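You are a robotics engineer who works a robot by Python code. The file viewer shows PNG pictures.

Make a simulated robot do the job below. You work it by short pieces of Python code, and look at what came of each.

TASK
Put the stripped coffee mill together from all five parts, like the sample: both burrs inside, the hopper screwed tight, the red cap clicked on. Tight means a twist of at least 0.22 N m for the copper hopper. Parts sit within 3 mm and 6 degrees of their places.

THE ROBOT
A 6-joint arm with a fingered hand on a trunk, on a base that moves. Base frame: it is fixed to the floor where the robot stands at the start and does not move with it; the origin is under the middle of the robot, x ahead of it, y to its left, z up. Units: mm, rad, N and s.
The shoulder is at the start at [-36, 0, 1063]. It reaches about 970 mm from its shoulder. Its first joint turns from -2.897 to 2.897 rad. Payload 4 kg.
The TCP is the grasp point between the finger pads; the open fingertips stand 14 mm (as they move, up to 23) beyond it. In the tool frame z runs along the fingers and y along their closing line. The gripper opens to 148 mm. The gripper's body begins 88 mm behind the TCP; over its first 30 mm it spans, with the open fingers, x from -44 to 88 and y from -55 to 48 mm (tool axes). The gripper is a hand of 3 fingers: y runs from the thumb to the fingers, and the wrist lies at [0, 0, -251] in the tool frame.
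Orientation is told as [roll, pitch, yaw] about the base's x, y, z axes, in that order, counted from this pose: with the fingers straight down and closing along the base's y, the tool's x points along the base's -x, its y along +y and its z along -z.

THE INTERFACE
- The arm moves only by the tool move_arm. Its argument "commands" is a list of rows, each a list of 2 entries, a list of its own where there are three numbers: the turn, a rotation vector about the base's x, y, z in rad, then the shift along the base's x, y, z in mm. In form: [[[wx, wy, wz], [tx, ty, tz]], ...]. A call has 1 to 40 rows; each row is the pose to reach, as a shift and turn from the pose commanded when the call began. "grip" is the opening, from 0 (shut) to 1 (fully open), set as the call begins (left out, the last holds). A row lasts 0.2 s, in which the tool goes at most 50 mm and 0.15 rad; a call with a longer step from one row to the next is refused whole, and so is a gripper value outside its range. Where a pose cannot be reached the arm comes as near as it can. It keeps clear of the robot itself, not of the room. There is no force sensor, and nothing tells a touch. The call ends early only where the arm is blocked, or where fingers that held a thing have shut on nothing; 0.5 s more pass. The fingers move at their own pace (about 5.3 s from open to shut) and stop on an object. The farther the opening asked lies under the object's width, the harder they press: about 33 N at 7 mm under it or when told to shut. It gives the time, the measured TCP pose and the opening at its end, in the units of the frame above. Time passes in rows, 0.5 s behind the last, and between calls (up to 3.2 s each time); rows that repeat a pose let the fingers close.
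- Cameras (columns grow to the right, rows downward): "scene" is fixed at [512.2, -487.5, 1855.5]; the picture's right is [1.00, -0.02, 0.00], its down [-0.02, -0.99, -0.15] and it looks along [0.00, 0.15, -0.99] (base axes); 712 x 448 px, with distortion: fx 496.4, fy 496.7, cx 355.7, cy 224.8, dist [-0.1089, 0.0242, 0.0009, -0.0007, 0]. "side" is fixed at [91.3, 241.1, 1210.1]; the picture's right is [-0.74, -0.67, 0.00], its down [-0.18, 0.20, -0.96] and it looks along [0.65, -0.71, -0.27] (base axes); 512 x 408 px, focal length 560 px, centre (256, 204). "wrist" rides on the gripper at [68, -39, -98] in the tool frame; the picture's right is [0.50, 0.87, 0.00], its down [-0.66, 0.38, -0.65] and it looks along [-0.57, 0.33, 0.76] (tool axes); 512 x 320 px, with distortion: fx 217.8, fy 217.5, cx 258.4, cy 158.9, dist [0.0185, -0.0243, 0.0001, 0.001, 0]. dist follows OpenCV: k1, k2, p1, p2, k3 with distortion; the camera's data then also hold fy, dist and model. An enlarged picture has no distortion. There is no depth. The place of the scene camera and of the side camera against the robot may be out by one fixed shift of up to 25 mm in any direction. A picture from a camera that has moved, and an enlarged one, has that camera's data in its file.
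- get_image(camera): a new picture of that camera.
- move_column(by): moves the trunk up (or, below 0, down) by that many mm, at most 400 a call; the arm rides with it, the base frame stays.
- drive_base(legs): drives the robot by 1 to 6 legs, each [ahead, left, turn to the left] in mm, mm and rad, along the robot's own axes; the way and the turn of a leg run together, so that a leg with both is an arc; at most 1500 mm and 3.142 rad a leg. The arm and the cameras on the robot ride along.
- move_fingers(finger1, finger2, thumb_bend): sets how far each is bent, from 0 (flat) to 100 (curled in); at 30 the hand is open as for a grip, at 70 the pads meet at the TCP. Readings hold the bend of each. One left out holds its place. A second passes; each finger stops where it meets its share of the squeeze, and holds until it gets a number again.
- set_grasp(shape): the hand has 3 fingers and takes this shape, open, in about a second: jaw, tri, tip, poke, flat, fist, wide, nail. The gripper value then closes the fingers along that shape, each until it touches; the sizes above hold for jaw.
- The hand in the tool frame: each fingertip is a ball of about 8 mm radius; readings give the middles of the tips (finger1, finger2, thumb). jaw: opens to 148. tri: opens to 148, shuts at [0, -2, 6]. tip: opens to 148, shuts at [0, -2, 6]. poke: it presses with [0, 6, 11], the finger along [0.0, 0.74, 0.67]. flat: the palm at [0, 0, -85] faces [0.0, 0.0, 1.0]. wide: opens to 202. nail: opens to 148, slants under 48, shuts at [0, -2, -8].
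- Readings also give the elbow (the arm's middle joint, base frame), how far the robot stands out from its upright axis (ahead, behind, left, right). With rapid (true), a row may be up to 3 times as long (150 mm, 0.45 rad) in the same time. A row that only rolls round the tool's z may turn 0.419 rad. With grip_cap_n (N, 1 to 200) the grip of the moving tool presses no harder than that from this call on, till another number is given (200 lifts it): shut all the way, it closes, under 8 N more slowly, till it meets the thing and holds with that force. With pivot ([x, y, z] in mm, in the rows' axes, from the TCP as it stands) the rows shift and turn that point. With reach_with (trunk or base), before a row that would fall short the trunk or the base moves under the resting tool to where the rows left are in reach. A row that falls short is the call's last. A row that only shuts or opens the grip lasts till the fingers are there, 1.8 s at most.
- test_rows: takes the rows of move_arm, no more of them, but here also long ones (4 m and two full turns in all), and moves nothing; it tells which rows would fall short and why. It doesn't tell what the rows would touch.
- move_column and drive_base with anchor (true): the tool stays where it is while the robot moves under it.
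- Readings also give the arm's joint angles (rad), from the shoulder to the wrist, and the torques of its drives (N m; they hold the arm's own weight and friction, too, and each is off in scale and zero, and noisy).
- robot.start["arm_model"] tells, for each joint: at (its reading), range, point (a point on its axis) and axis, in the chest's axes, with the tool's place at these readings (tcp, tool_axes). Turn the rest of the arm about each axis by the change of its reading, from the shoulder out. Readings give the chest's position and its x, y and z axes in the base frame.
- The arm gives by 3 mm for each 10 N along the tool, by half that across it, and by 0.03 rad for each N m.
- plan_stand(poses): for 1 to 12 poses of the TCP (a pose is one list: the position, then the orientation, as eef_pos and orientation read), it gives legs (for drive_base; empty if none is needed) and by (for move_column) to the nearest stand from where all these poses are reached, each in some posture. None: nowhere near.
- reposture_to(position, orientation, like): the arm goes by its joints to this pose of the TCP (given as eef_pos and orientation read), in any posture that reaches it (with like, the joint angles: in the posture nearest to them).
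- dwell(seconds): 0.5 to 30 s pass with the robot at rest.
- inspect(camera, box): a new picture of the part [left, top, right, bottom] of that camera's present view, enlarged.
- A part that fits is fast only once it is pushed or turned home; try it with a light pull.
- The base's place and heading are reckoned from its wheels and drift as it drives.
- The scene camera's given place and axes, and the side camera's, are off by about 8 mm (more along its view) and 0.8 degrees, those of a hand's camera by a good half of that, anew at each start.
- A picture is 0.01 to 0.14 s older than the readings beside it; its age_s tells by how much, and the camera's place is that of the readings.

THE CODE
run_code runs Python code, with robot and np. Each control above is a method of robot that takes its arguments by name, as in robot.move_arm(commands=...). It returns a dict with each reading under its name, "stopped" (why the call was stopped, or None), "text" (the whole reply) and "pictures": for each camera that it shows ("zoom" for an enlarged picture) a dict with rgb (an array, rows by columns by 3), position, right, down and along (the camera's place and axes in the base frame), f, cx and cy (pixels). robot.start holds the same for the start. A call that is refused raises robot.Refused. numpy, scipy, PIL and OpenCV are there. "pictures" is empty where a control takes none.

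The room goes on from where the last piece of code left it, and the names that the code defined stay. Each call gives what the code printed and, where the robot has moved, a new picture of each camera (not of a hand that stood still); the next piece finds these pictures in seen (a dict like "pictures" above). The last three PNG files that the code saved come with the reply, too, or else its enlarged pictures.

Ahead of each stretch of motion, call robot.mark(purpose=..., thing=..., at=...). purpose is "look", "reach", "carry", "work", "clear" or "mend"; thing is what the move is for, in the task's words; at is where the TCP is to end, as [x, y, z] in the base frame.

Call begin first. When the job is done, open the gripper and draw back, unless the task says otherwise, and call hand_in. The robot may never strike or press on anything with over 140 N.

Request:
begin()

```text
The code runs in /workdir/runs/start0.
clock: 0.0
eef_pos: [313.2, -145.3, 1178.8]
orientation: [0.001, 0.0, 0.0]
width: 147.8
shape: jaw
bend: [30.0, 30.0, 30.0]
fingertips: [[70.4, 40.5, 6.4], [-71.0, 40.8, 7.0], [0.1, -82.5, 6.4]]
joint angles: [0.476, -0.178, 0.0, 1.724, 0.08, 1.44, -2.051]
joint torques: [0.41, -8.25, 0.13, -7.4, -0.06, 0.07, 0.15]
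elbow: [4.3, 14.1, 1434.5]
trunk travel left (down, up): [-215.0, 102.0]
robot x, y, heading: [0.7, 0.0, -0.004]
stands out: [396.0, 305.0, 363.0, 260.0]
chest position: [-65.5, -0.6, 1068.2]
chest axes: [[0.9849, 0.0, -0.1732], [0.0, 1.0, 0.0], [0.1732, 0.0, 0.9849]]
at 0 s; pictures: scene, wrist, side
```

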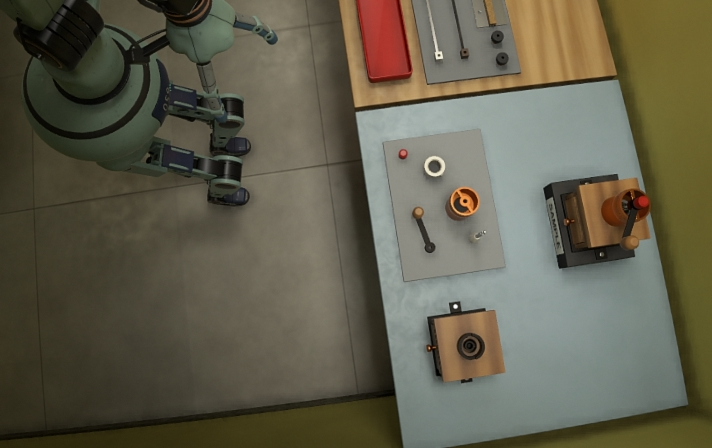

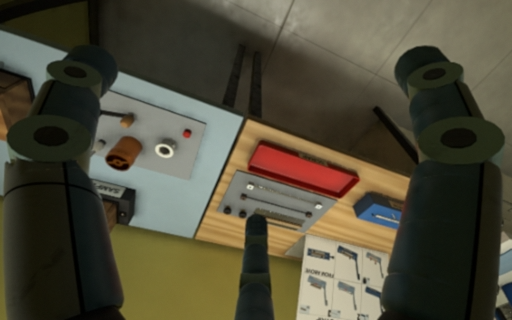

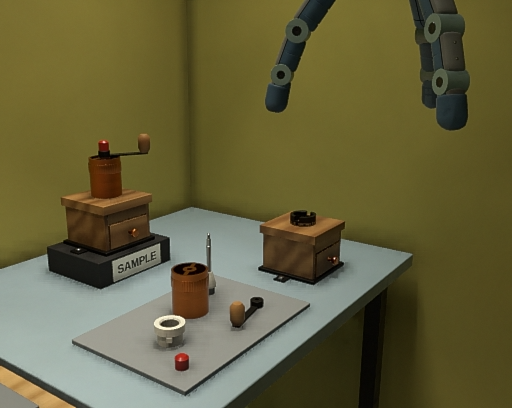

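```python
import numpy as np, cv2, json
from PIL import Image
print(robot.start.keys())
for k,v in robot.start.items():
    if k not in('pictures','text'): print(k,v)
for c,p in robot.start['pictures'].items():
    print(c,{k:v for k,v in p.items() if k!='rgb'})
r1=robot.inspect(camera='scene',box=[380,120,520,290])
r2=robot.inspect(camera='side',box=[140,220,290,385])
r3=robot.inspect(camera='side',box=[40,120,190,290])
for r in (r1,r2,r3):
    print(r['text']); 
    p=r['pictures']['zoom']; print({k:v for k,v in p.items() if k!='rgb'},p['rgb'].shape)
```

```text
dict_keys(['stopped', 'text', 'clock', 'eef_pos', 'orientation', 'width', 'shape', 'bend', 'fingertips', 'joint angles', 'joint torques', 'elbow', 'trunk travel left (down, up)', 'robot x, y, heading', 'stands out', 'chest position', 'chest axes', 'pictures', 'arm_model'])
stopped None
clock 0.0
eef_pos [313.2, -145.3, 1178.8]
orientation [0.001, 0.0, 0.0]
width 147.8
shape jaw
bend [30.0, 30.0, 30.0]
fingertips [[70.4, 40.5, 6.4], [-71.0, 40.8, 7.0], [0.1, -82.5, 6.4]]
joint angles [0.476, -0.178, 0.0, 1.724, 0.08, 1.44, -2.051]
joint torques [0.41, -8.25, 0.13, -7.4, -0.06, 0.07, 0.15]
elbow [4.3, 14.1, 1434.5]
trunk travel left (down, up) [-215.0, 102.0]
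robot x, y, heading [0.7, 0.0, -0.004]
stands out [396.0, 305.0, 363.0, 260.0]
chest position [-65.5, -0.6, 1068.2]
chest axes [[0.9849, 0.0, -0.1732], [0.0, 1.0, 0.0], [0.1732, 0.0, 0.9849]]
arm_model {'at': [0.47613, -0.17733, 0.0, 1.72473, 0.08011, 1.4392, -2.05129], 'range': [[-2.86234, 2.86234], [-1.46608, 2.05949], [0.0, 0.0], [0.03491, 2.56563], [-2.86234, 2.86234], [-2.00713, 2.00713], [-3.00197, 3.00197]], 'point': [[30.0, 0.0, -167.5], [30.0, 0.0, 0.0], [12.4, 9.1, 110.6], [4.6, 13.1, 375.2], [102.0, -37.2, 415.8], [310.8, -144.9, 421.3], [323.0, -144.9, 352.4]], 'axis': [[0.0, 0.0, -1.0], [0.4584, 0.8887, 0.0], [0.0, 0.0, 0.0], [0.4584, 0.8887, 0.0], [0.8885, -0.4583, 0.0234], [0.4553, 0.8868, 0.08], [0.1734, -0.0001, -0.9848]], 'slides': [False, False, False, False, False, False, False], 'tcp': [354.3, -144.9, 174.4], 'tool_axes': [[-0.9848, 0.0001, -0.1734], [0.0001, 1.0, -0.0001], [0.1734, -0.0001, -0.9848]]}
scene {'position': array([ 512.2, -487.5, 1855.5]), 'right': array([ 0.9998, -0.0215,  0.    ]), 'down': array([-0.0213, -0.9887, -0.1484]), 'along': array([ 0.0032,  0.1484, -0.9889]), 'f': 496.4, 'cx': 355.7, 'cy': 224.8, 'fy': 496.7, 'dist': array([-0.1089,  0.0242,  0.0009, -0.0007,  0.    ]), 'model': 'radial', 'age_s': 0.046}
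wrist {'position': array([ 246.2, -185.7, 1274.5]), 'right': array([-0.5   ,  0.866 , -0.0009]), 'down': array([0.6545, 0.3787, 0.6544]), 'along': array([ 0.567 ,  0.3266, -0.7562]), 'f': 217.8, 'cx': 258.4, 'cy': 158.9, 'fy': 217.5, 'dist': array([ 0.0185, -0.0243,  0.0001,  0.001 ,  0.    ]), 'model': 'radial', 'age_s': 0.019}
side {'position': array([  91.3,  241.1, 1210.1]), 'right': array([-0.7424, -0.67  ,  0.    ]), 'down': array([-0.1801,  0.1995, -0.9632]), 'along': array([ 0.6454, -0.715 , -0.2687]), 'f': 560.5, 'cx': 256.0, 'cy': 204.0, 'age_s': 0.026}
2.60 times; it has an f, cx and cy of its own
{'position': array([ 512.2, -487.5, 1855.5]), 'right': array([ 0.9998, -0.0215,  0.    ]), 'down': array([-0.0213, -0.9887, -0.1484]), 'along': array([ 0.0032,  0.1484, -0.9889]), 'f': 1290.3, 'cx': 106.9, 'cy': 277.2, 'age_s': 0.046} (449, 712, 3)
2.47 times; it has an f, cx and cy of its own
{'position': array([  91.3,  241.1, 1210.1]), 'right': array([-0.7424, -0.67  ,  0.    ]), 'down': array([-0.1801,  0.1995, -0.9632]), 'along': array([ 0.6454, -0.715 , -0.2687]), 'f': 1385.9, 'cx': 357.4, 'cy': -39.6, 'age_s': 0.026} (408, 512, 3)
2.40 times; it has an f, cx and cy of its own
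{'position': array([  91.3,  241.1, 1210.1]), 'right': array([-0.7424, -0.67  ,  0.    ]), 'down': array([-0.1801,  0.1995, -0.9632]), 'along': array([ 0.6454, -0.715 , -0.2687]), 'f': 1345.2, 'cx': 594.4, 'cy': 201.6, 'age_s': 0.026} (408, 512, 3)
at 0 s; pictures: 002_zoom.png, 003_zoom.png, 004_zoom.png
```

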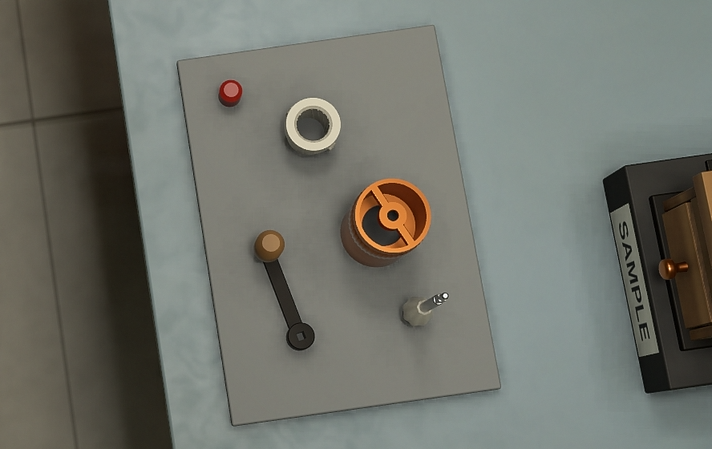

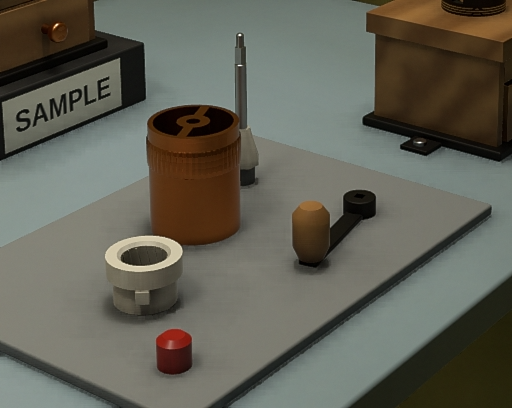

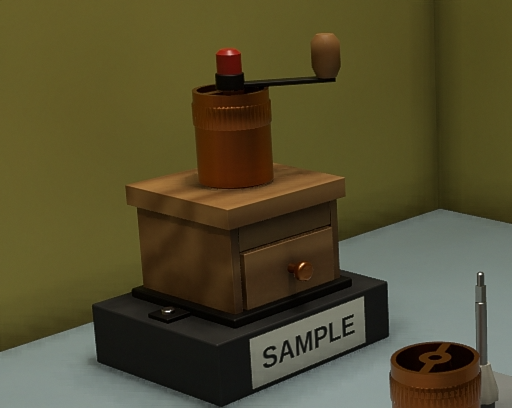

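```python
Z={}
def zoom(name,cam,box,scale=2):
    r=robot.inspect(camera=cam,box=box); p=r['pictures']['zoom']; Z[name]=p
    im=Image.fromarray(p['rgb']); im=im.resize((im.width*scale,im.height*scale),Image.LANCZOS); im.save(name+'.png')
    print(name,p['f'],p['cx'],p['cy'],p['rgb'].shape)
    return p
zoom('mill_sc','scene',[445,322,497,370])
zoom('mill_sd','side',[270,190,340,250])
zoom('ring_sd','side',[140,300,200,360]);
```

```text
mill_sc 4468.3 -697.0 -880.7 (449, 712, 3)
mill_sd 3811.3 -77.2 95.2 (408, 512, 3)
ring_sd 3811.3 840.8 -652.8 (408, 512, 3)
at 0 s; pictures: mill_sc.png, mill_sd.png, ring_sd.png
```

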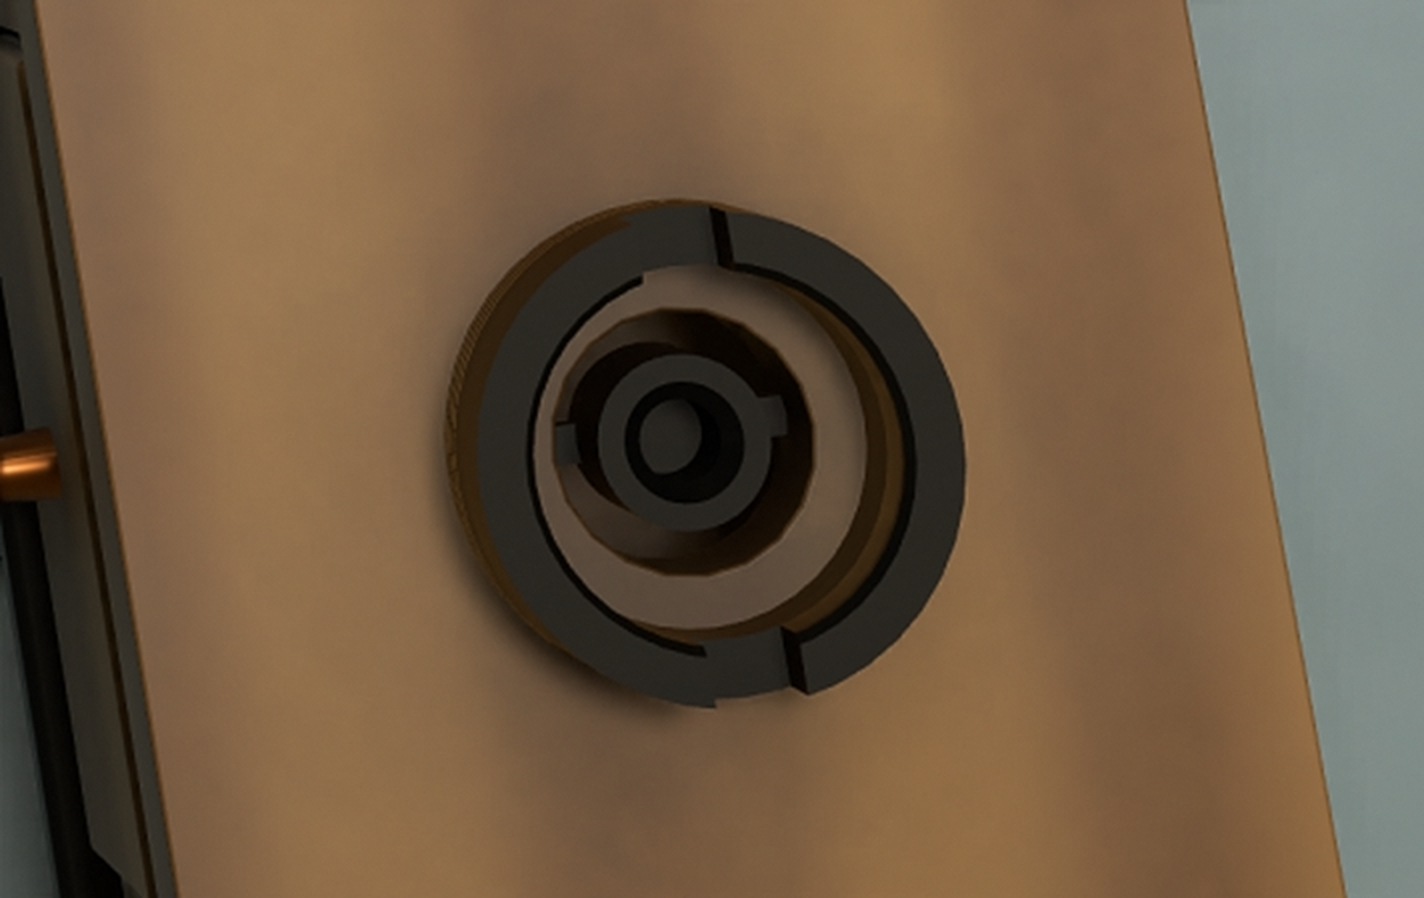

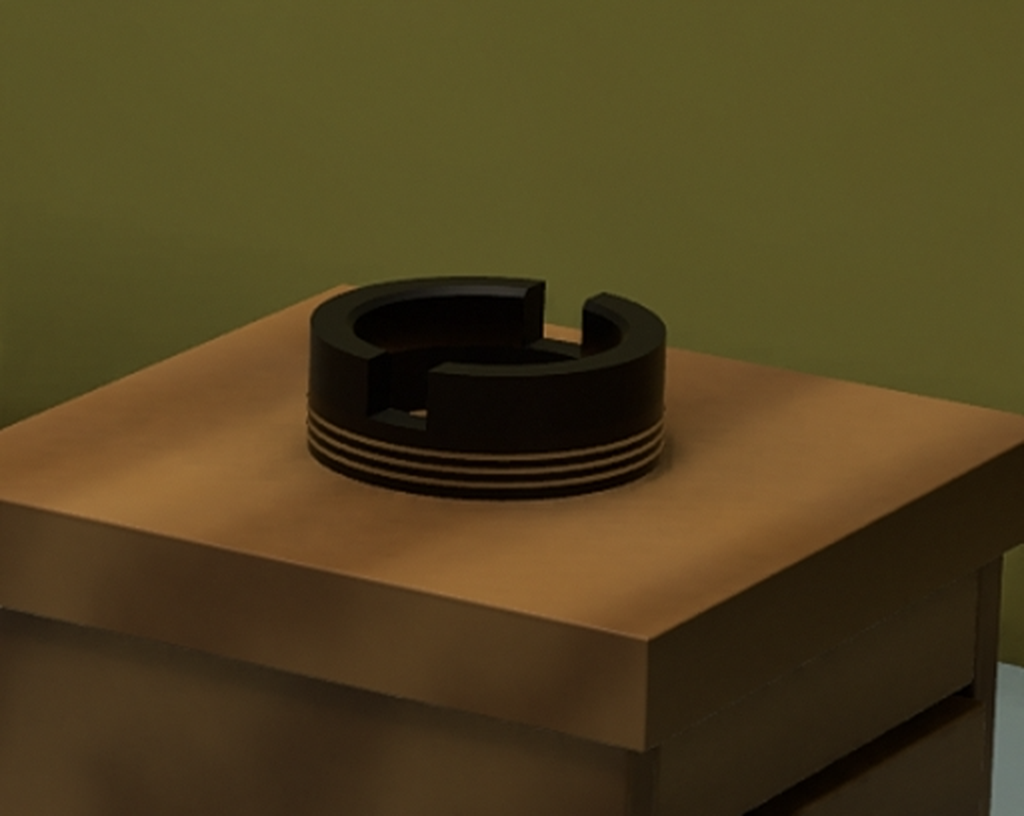

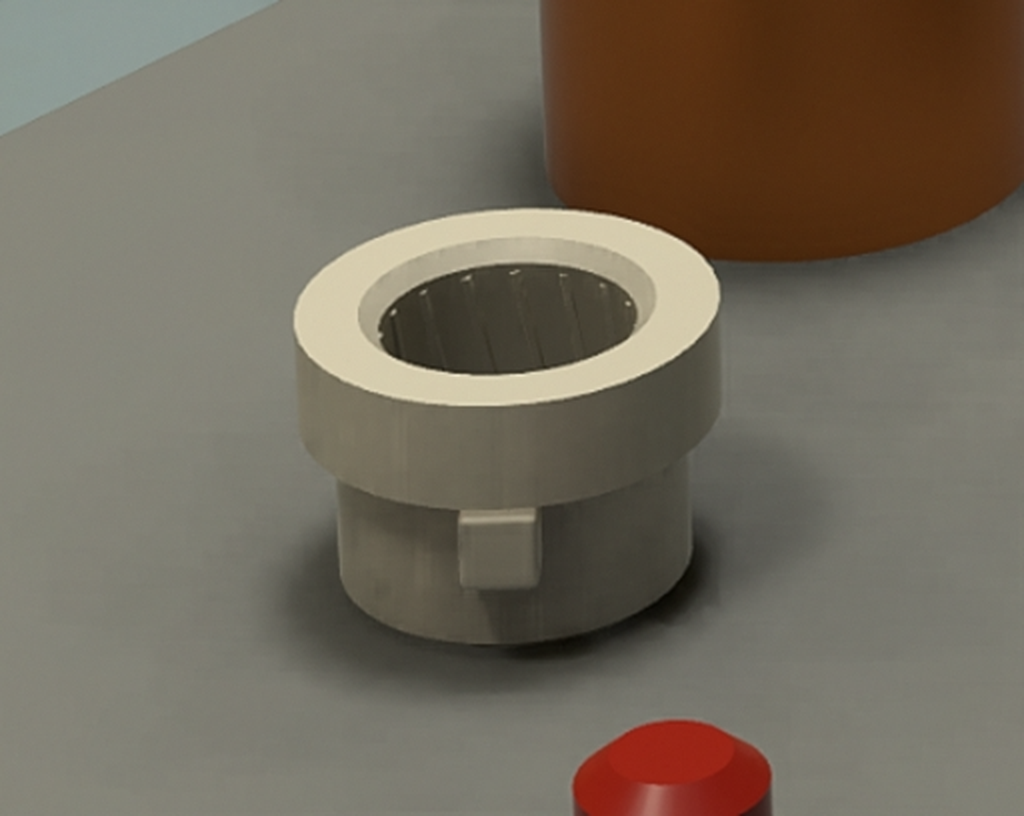

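```python
zoom('cone_sd','side',[180,228,240,298])
zoom('cone_sc','scene',[455,212,505,255])
zoom('ring_sc','scene',[410,142,460,190]);
```

```text
cone_sd 3266.8 524.1 -139.9 (408, 512, 3)
cone_sc 5127.3 -938.5 134.1 (449, 712, 3)
ring_sc 4581.2 -380.8 770.7 (449, 712, 3)
at 0 s; pictures: cone_sd.png, cone_sc.png, ring_sc.png
```

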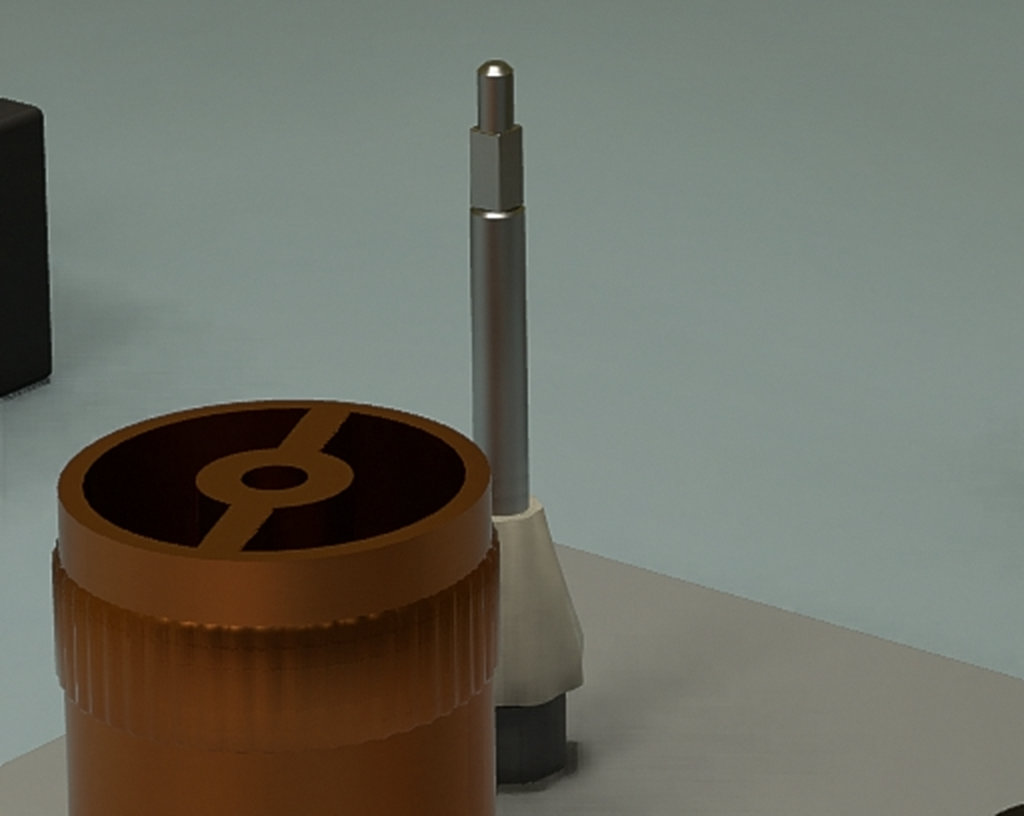

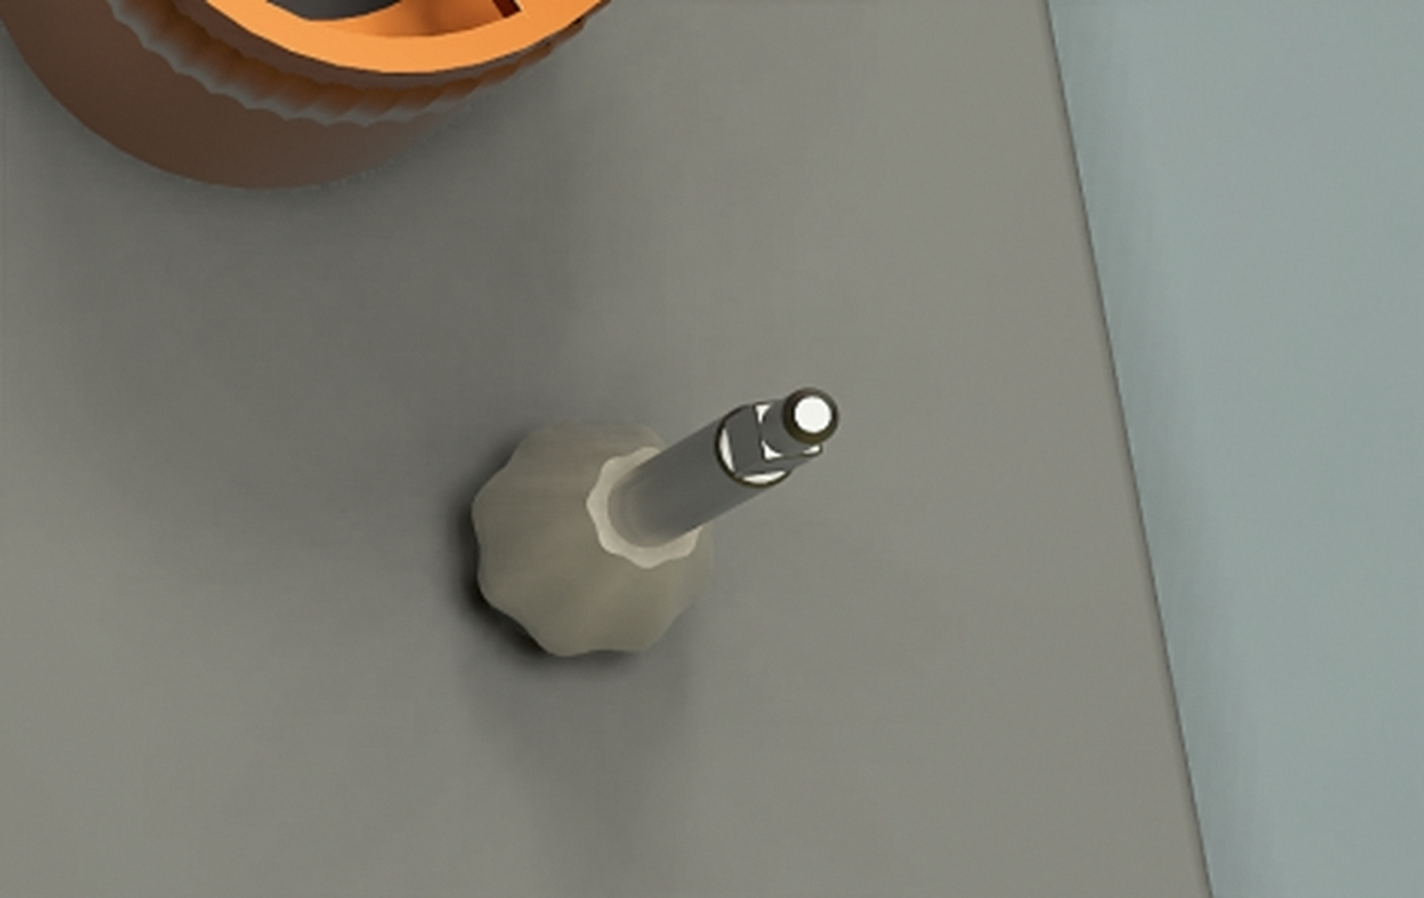

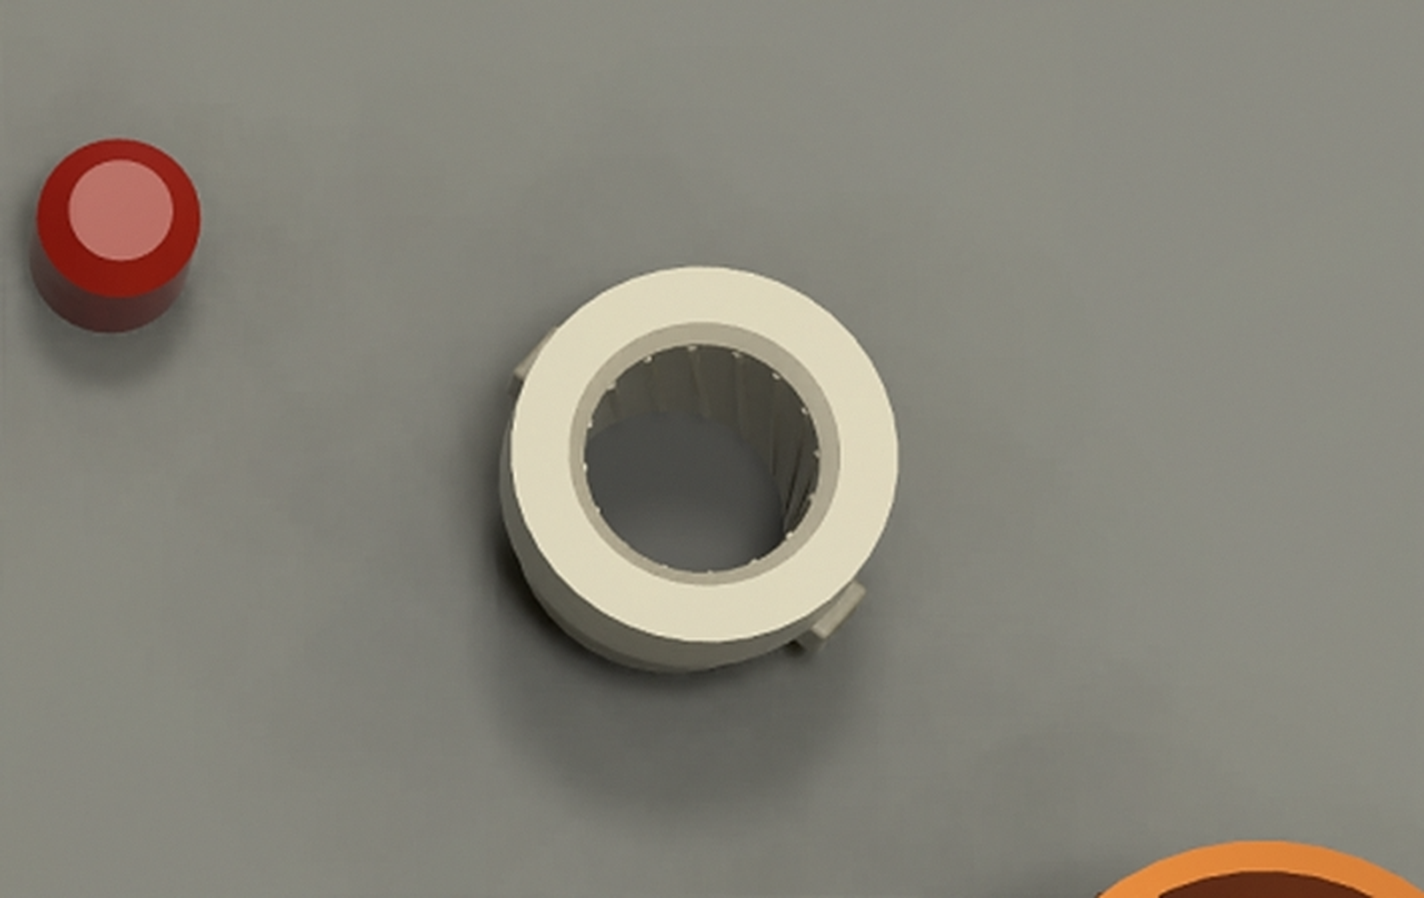

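```python
zoom('crank_sd','side',[220,280,275,335])
zoom('crank_sc','scene',[400,203,450,257])
zoom('hop_sc','scene',[438,178,488,226]);
```

```text
crank_sd 4157.8 319.1 -563.8 (408, 512, 3)
crank_sc 4113.4 -220.4 181.1 (449, 712, 3)
hop_sc 4597.8 -645.0 437.5 (449, 712, 3)
at 0 s; pictures: crank_sd.png, crank_sc.png, hop_sc.png
```

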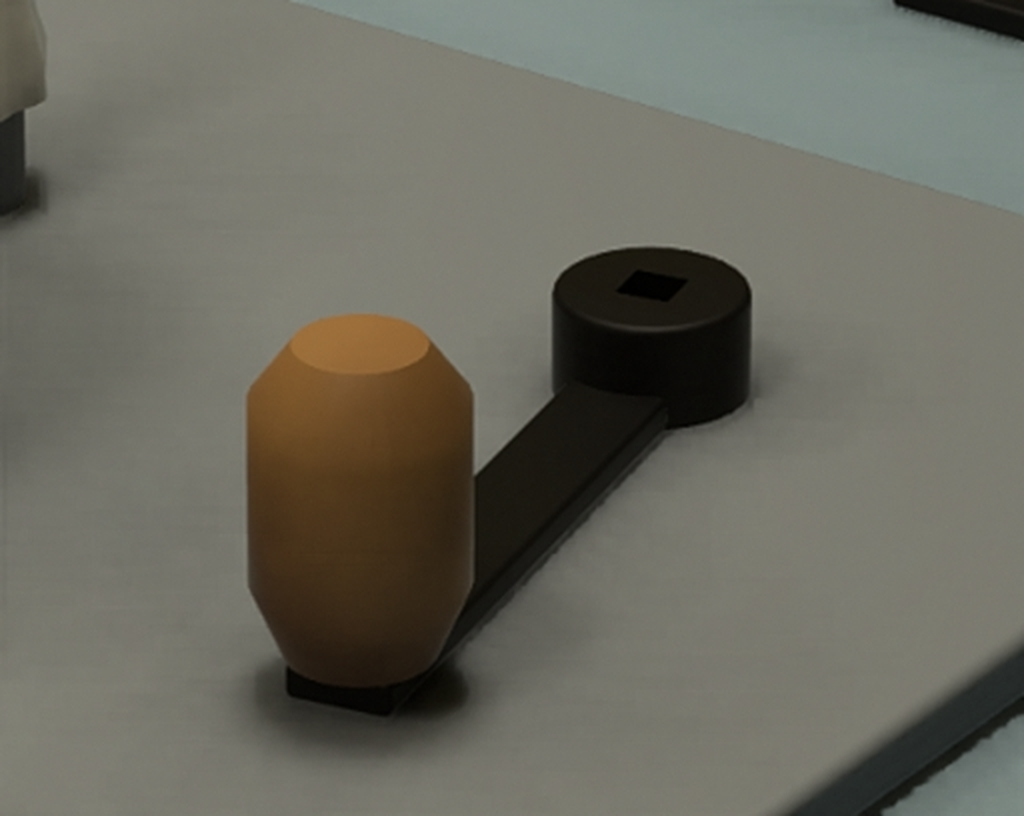

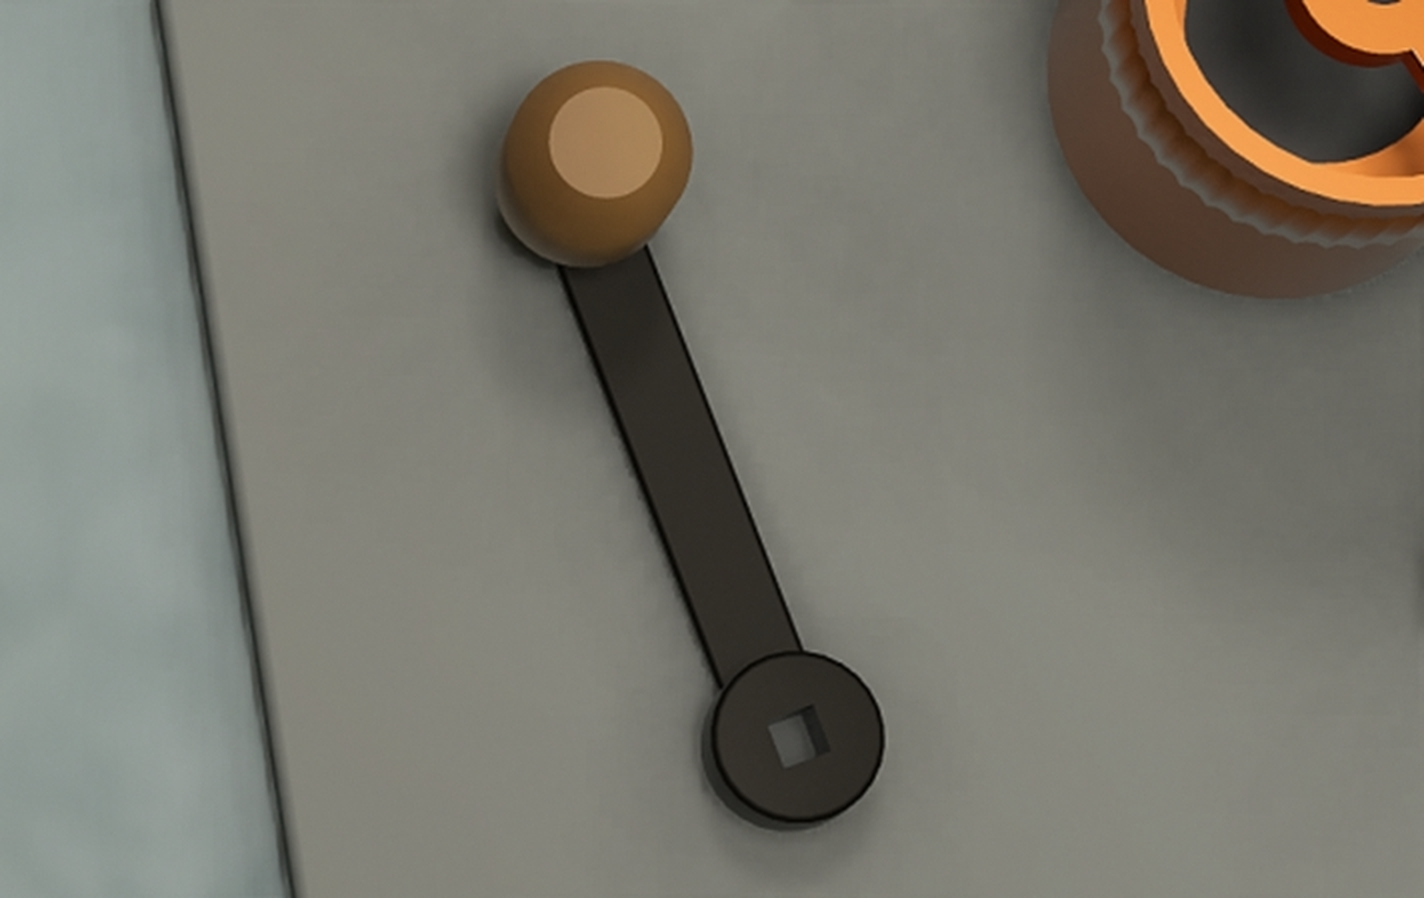

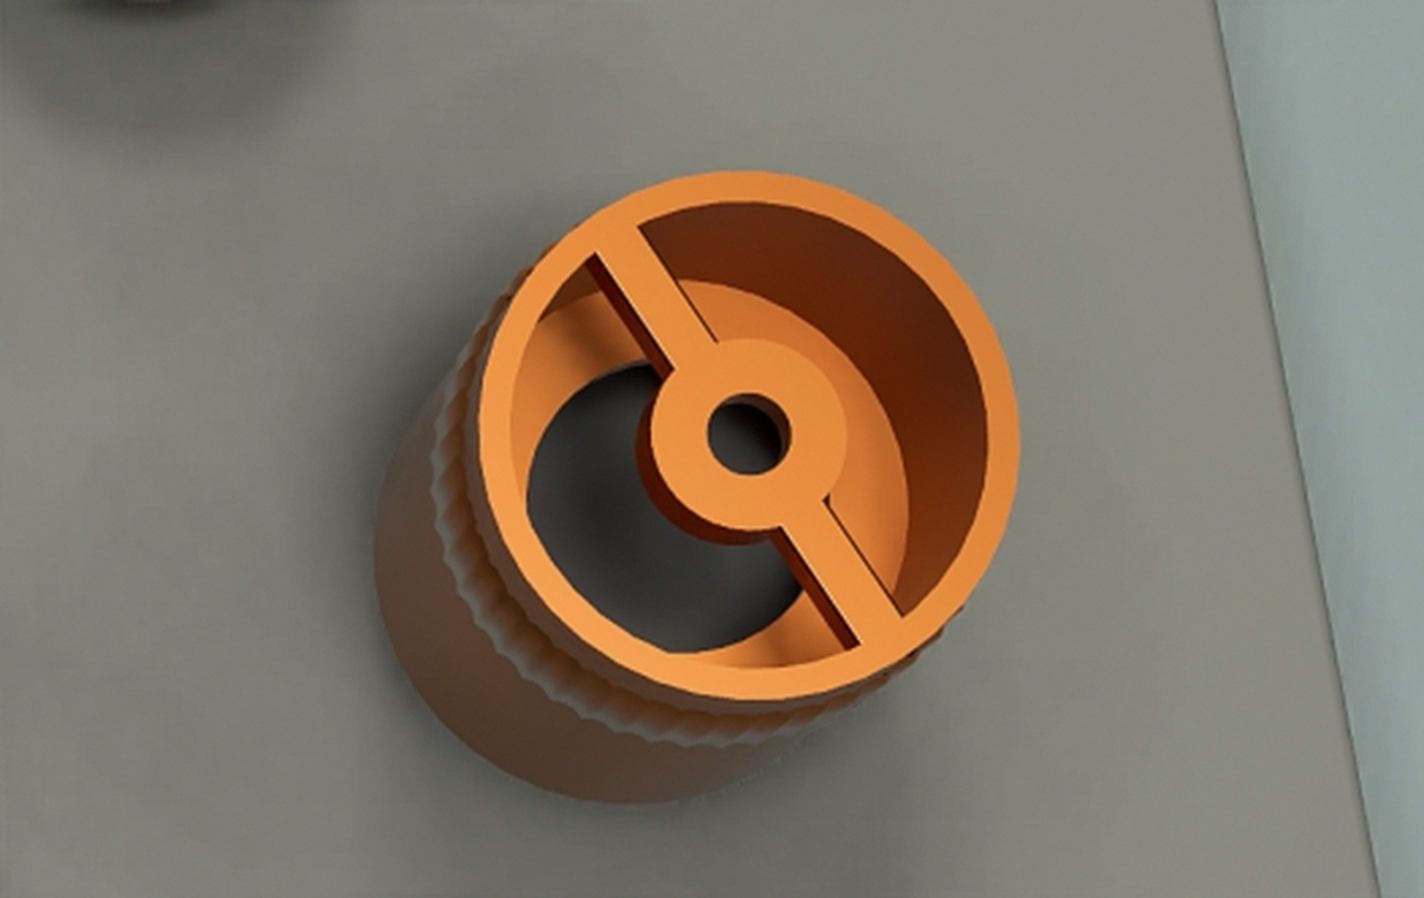

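```python
zoom('samp_sd','side',[80,128,160,200])
zoom('hop_sd','side',[160,255,220,322])
zoom('cap_sd','side',[155,335,210,385]);
```

```text
samp_sd 3176.1 1026.7 430.7 (408, 512, 3)
hop_sd 3413.1 657.9 -310.6 (408, 512, 3)
cap_sd 4573.6 855.8 -1069.0 (408, 512, 3)
at 0 s; pictures: samp_sd.png, hop_sd.png, cap_sd.png
```

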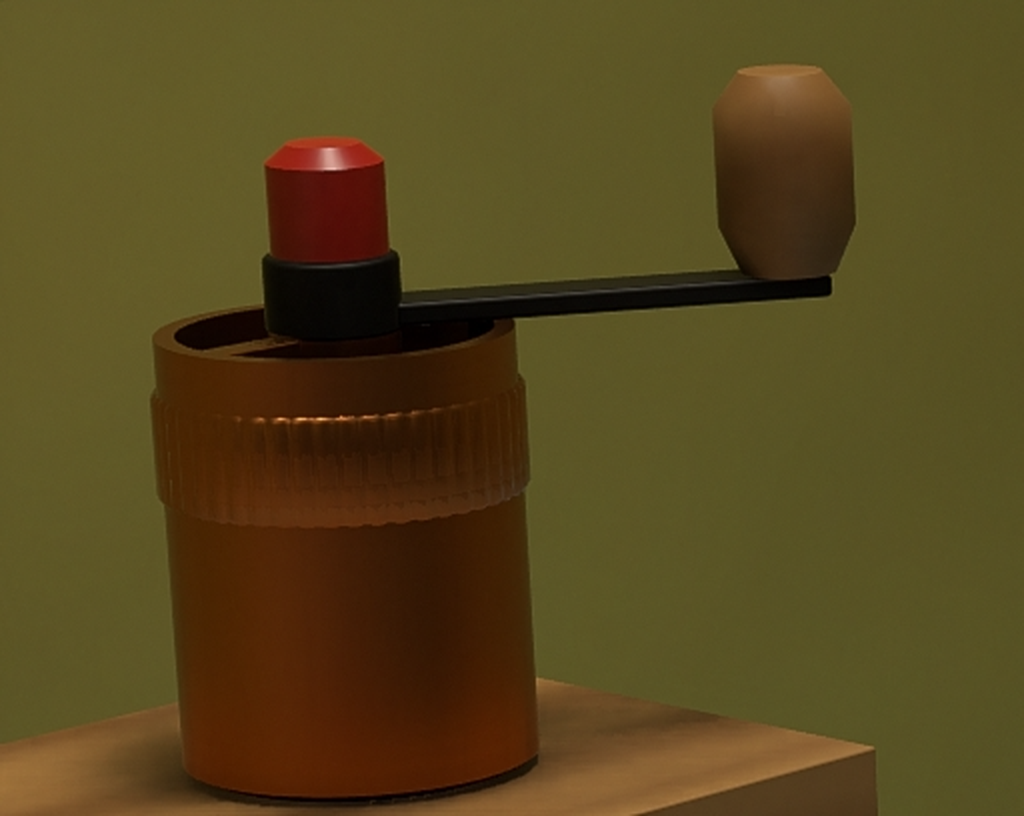

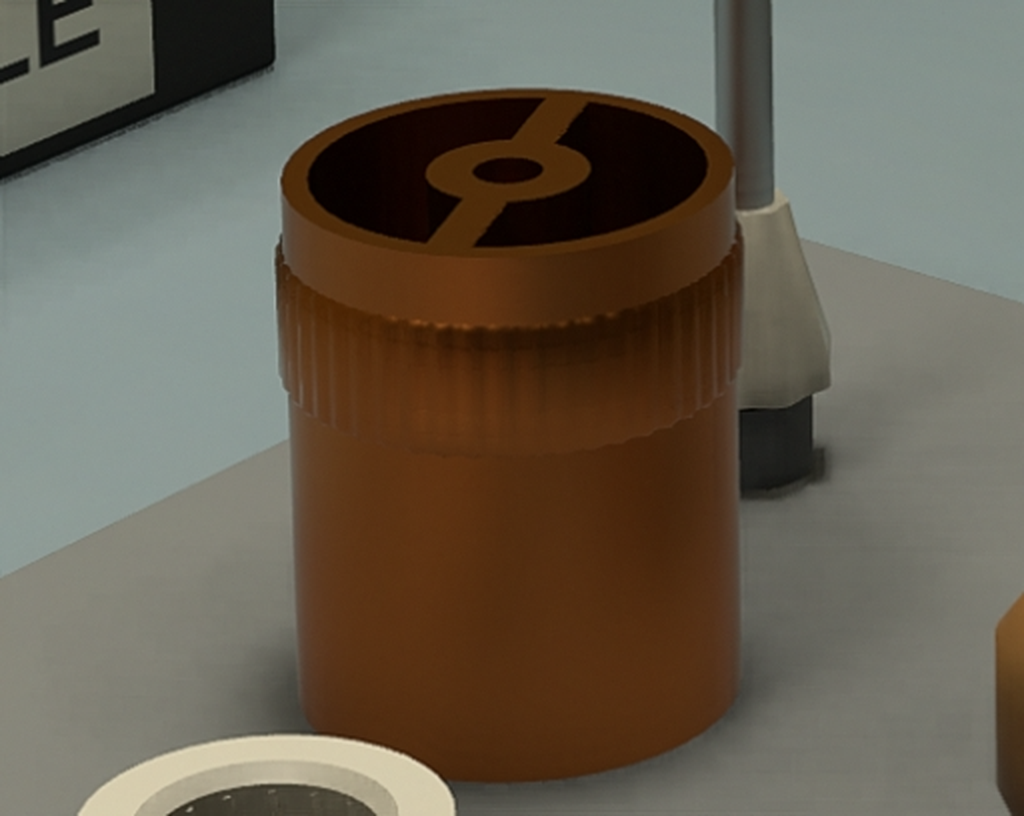

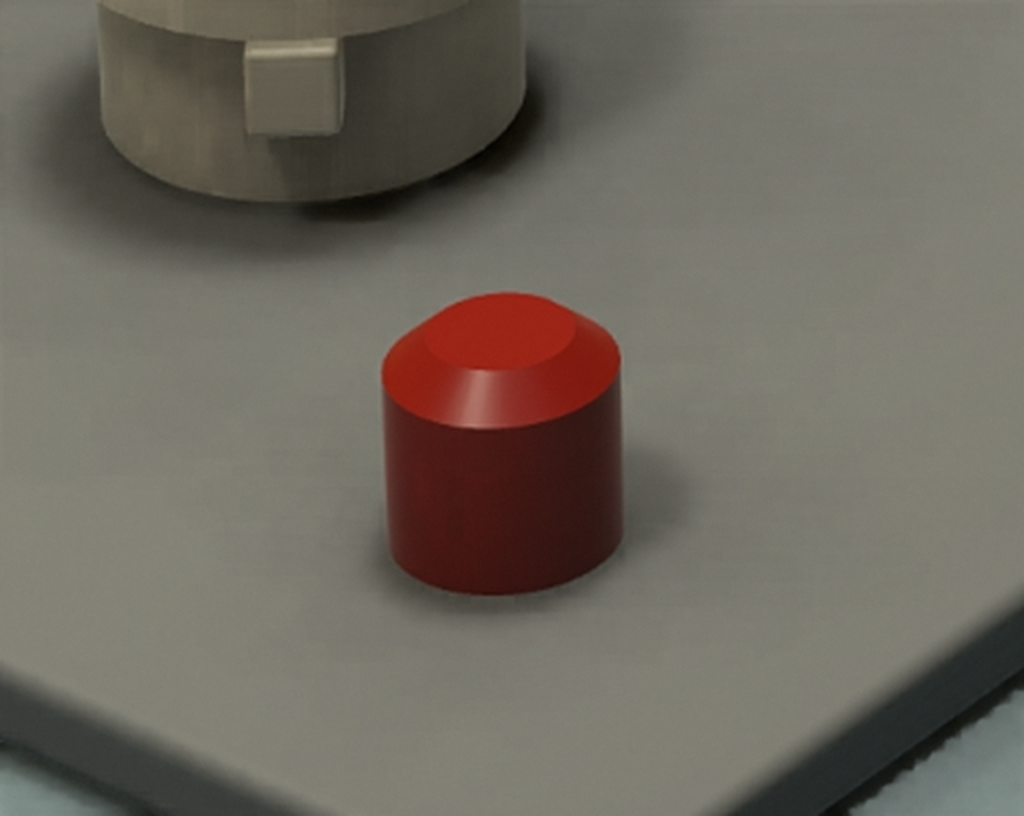

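```python
from scipy.spatial.transform import Rotation as Rot
from scipy.optimize import least_squares
np.set_printoptions(precision=2,suppress=True,linewidth=160)
def ray(p,u,v,s=2):
    # (u,v) in picture scaled by s (pixel-edge coords)
    u=u/s; v=v/s
    x=(u-p['cx'])/p['f']; y=(v-p['cy'])/p.get('fy',p['f'])
    if 'dist' in p:
        q=cv2.undistortPoints(np.array([[[x,y]]],float),np.eye(3),np.array(p['dist'],float))[0,0]; x,y=q
    d=p['right']*x+p['down']*y+p['along']
    return np.array(p['position'],float),d/np.linalg.norm(d)
def tri(rays):
    A=np.zeros((3,3));b=np.zeros(3)
    for o,d in rays:
        M=np.eye(3)-np.outer(d,d);A+=M;b+=M@o
    X=np.linalg.solve(A,b)
    return X,np.array([np.linalg.norm(np.cross(X-o,d)) for o,d in rays])
def onz(r,z):
    o,d=r; return o+d*(z-o[2])/d[2]
OBS={
'cap':[('ring_sc',121,210),('cap_sd',501,331)],
'ring':[('ring_sc',705,454),('ring_sd',507,307)],
'hop':[('hop_sc',749,434),('hop_sd',508,170)],
'tip':[('cone_sc',812,413),('cone_sd',495,62)],
'hub':[('crank_sc',799,737),('crank_sd',652,286)],
'knob':[('crank_sc',606,142),('crank_sd',360,344)],
'collar':[('mill_sc',721,458),('mill_sd',488,325)],
}
for k,o in OBS.items():
    print(k,*tri([ray(Z[n],u,v) for n,u,v in o]))
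zoom('hand_sd','side',[250,0,490,150])
zoom('hand_sc','scene',[150,0,310,220])
zoom('w0','wrist',[80,90,220,200]);
```

```text
cap [ 616.44 -181.78  817.07] [7.84 7.84]
ring [ 681.69 -215.81  829.26] [7.5 7.5]
hop [ 732.74 -301.33  872.5 ] [7.3 7.3]
tip [ 759.71 -369.29  909.18] [7.08 7.08]
hub [ 666.44 -387.11  810.38] [7.7 7.7]
knob [ 641.45 -314.54  837.33] [7.74 7.74]
collar [ 724.46 -586.38  901.68] [6.9 6.9]
hand_sd 1195.7 12.8 435.2 (408, 512, 3)
hand_sc 970.9 610.2 458.4 (449, 712, 3)
w0 631.7 570.9 200.5 (320, 512, 3)
at 0 s; pictures: hand_sd.png, hand_sc.png, w0.png
```

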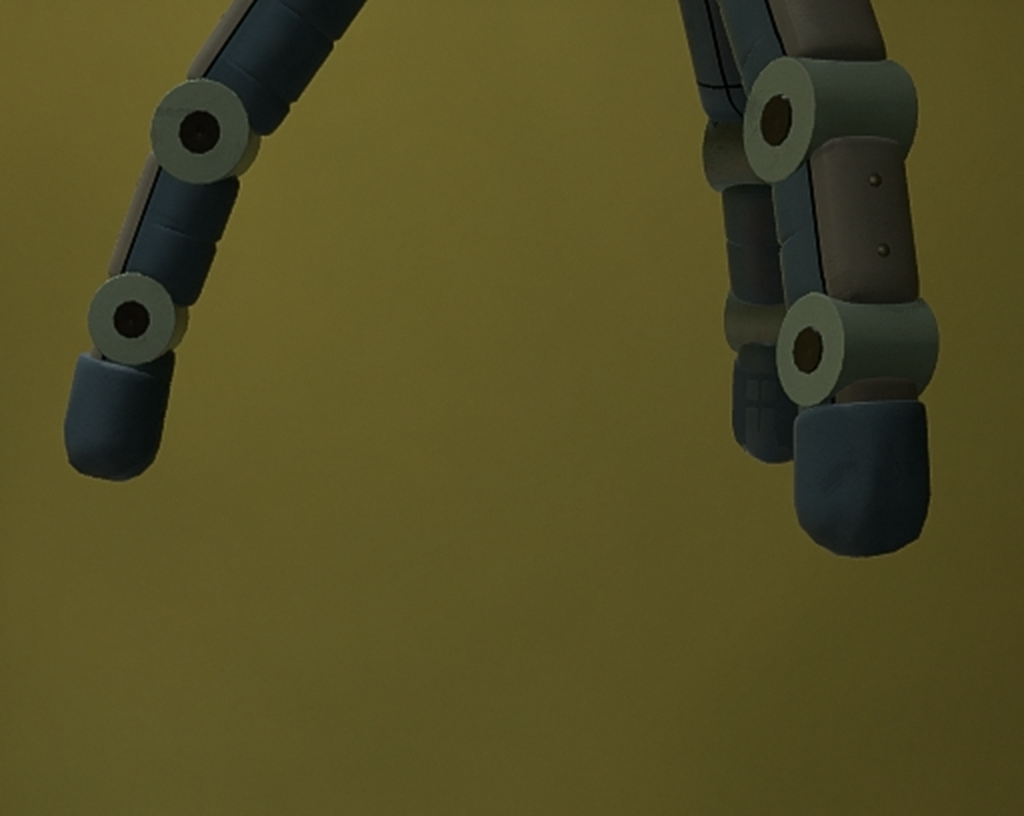

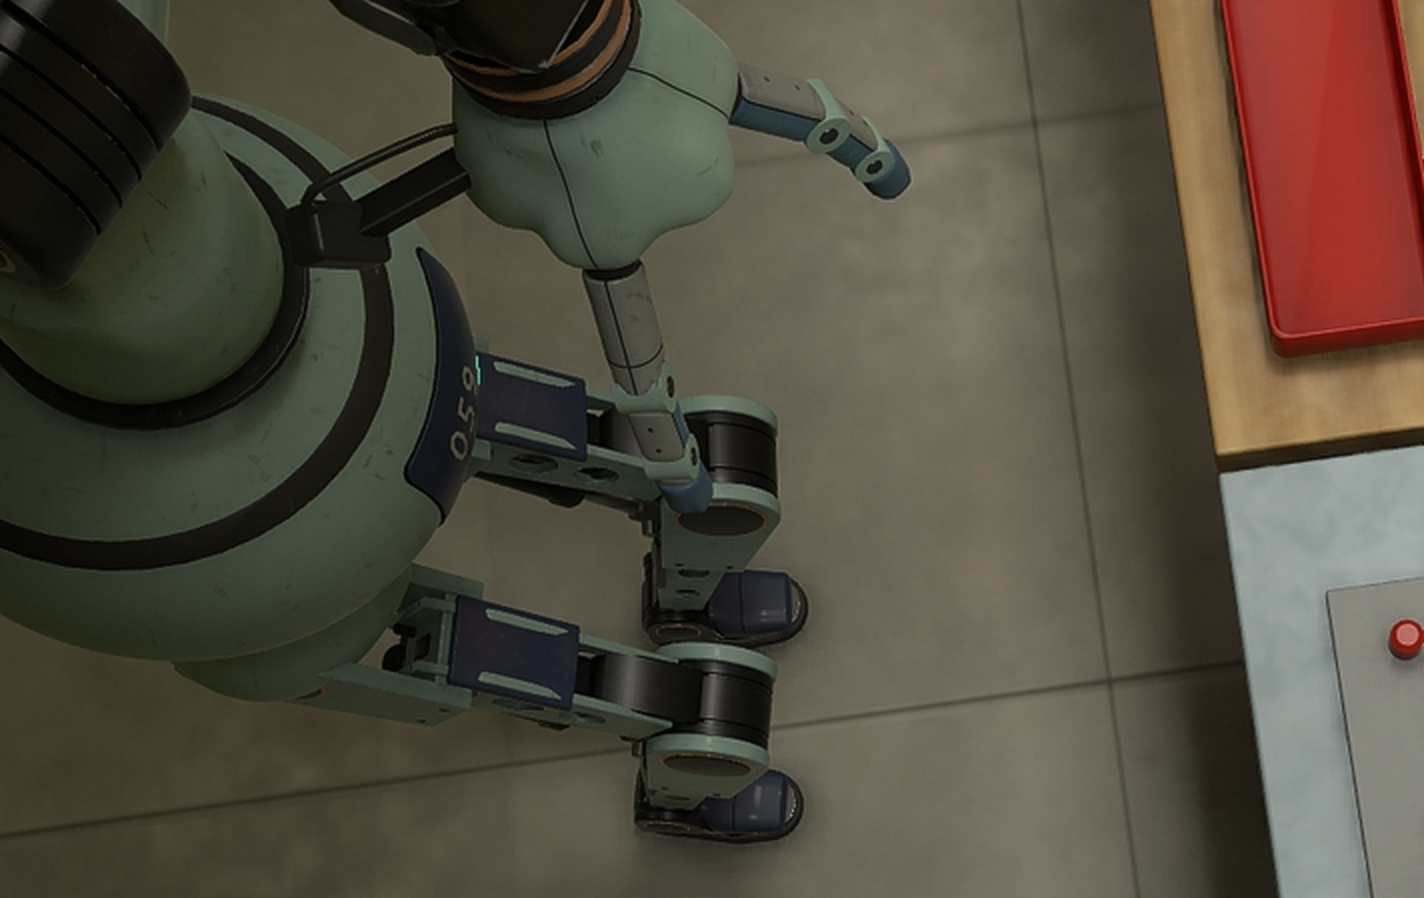

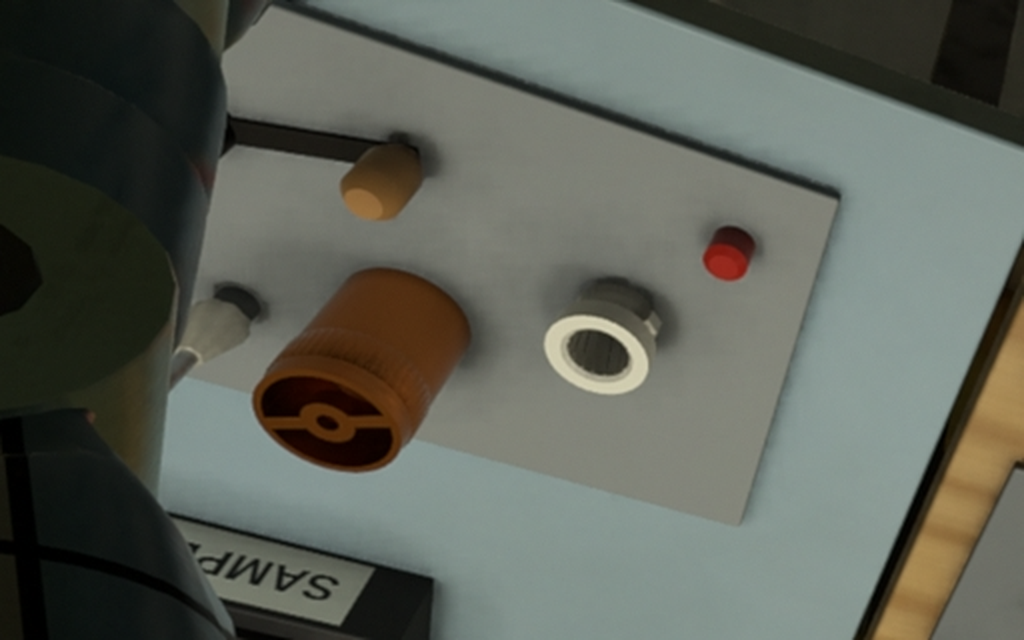

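```python
def gam(name,g=0.5,scale=2):
    a=(255*(Z[name]['rgb']/255.)**g).astype(np.uint8)
    im=Image.fromarray(a); im.resize((im.width*scale,im.height*scale),Image.LANCZOS).save(name+'.png')
zoom('sock','scene',[456,332,486,360]); gam('sock',0.45)
zoom('full','scene',[0,0,712,448])
zoom('samp_sc','scene',[595,180,660,255])
poses=[[616,-182,812,0,0,0.6],[682,-216,825,0,0,0.6],[760,-369,890,0,0,0.6],[724,-586,910,0,0,0.6],[724,-586,1100,0,0,0.6],[724,-586,950,0,0,-2.5],[733,-301,1100,0,0,0.6]]
print(robot.plan_stand(poses=poses))
sc=robot.start['pictures']['scene']
for nm,(u,v,z) in dict(tabA=(356,112,794),tabB=(402,447,794),woodA=(338,0,800),wall1=(0,440,0),wall2=(390,395,0),knee=(243,110,450),toe=(250,197,30),belly=(168,90,900)).items():
    print(nm,onz(ray(sc,u,v,1),z))
```

```text
sock 7251.4 -1350.3 -1567.1 (449, 712, 3)
full 459.0 354.8 225.9 (449, 712, 3)
samp_sc 2848.5 -1261.3 269.5 (449, 712, 3)
{'stopped': None, 'text': 'legs: [[300.0, -300.0, 0.0]]\nby: 100.0', 'legs': [[300.0, -300.0, 0.0]], 'by': 100.0, 'pictures': {}}
tabA [521.88 -71.42 794.  ]
tabB [ 601.56 -794.54  794.  ]
woodA [485.51 209.36 800.  ]
wall1 [ -850.15 -1005.01     0.  ]
wall2 [ 629.68 -837.34    0.  ]
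knee [186.12  79.02 450.  ]
toe [122.09 -99.03  30.  ]
belly [131.22 -52.22 900.  ]
at 0 s; pictures: scene, wrist, side, sock.png, full.png, samp_sc.png
```

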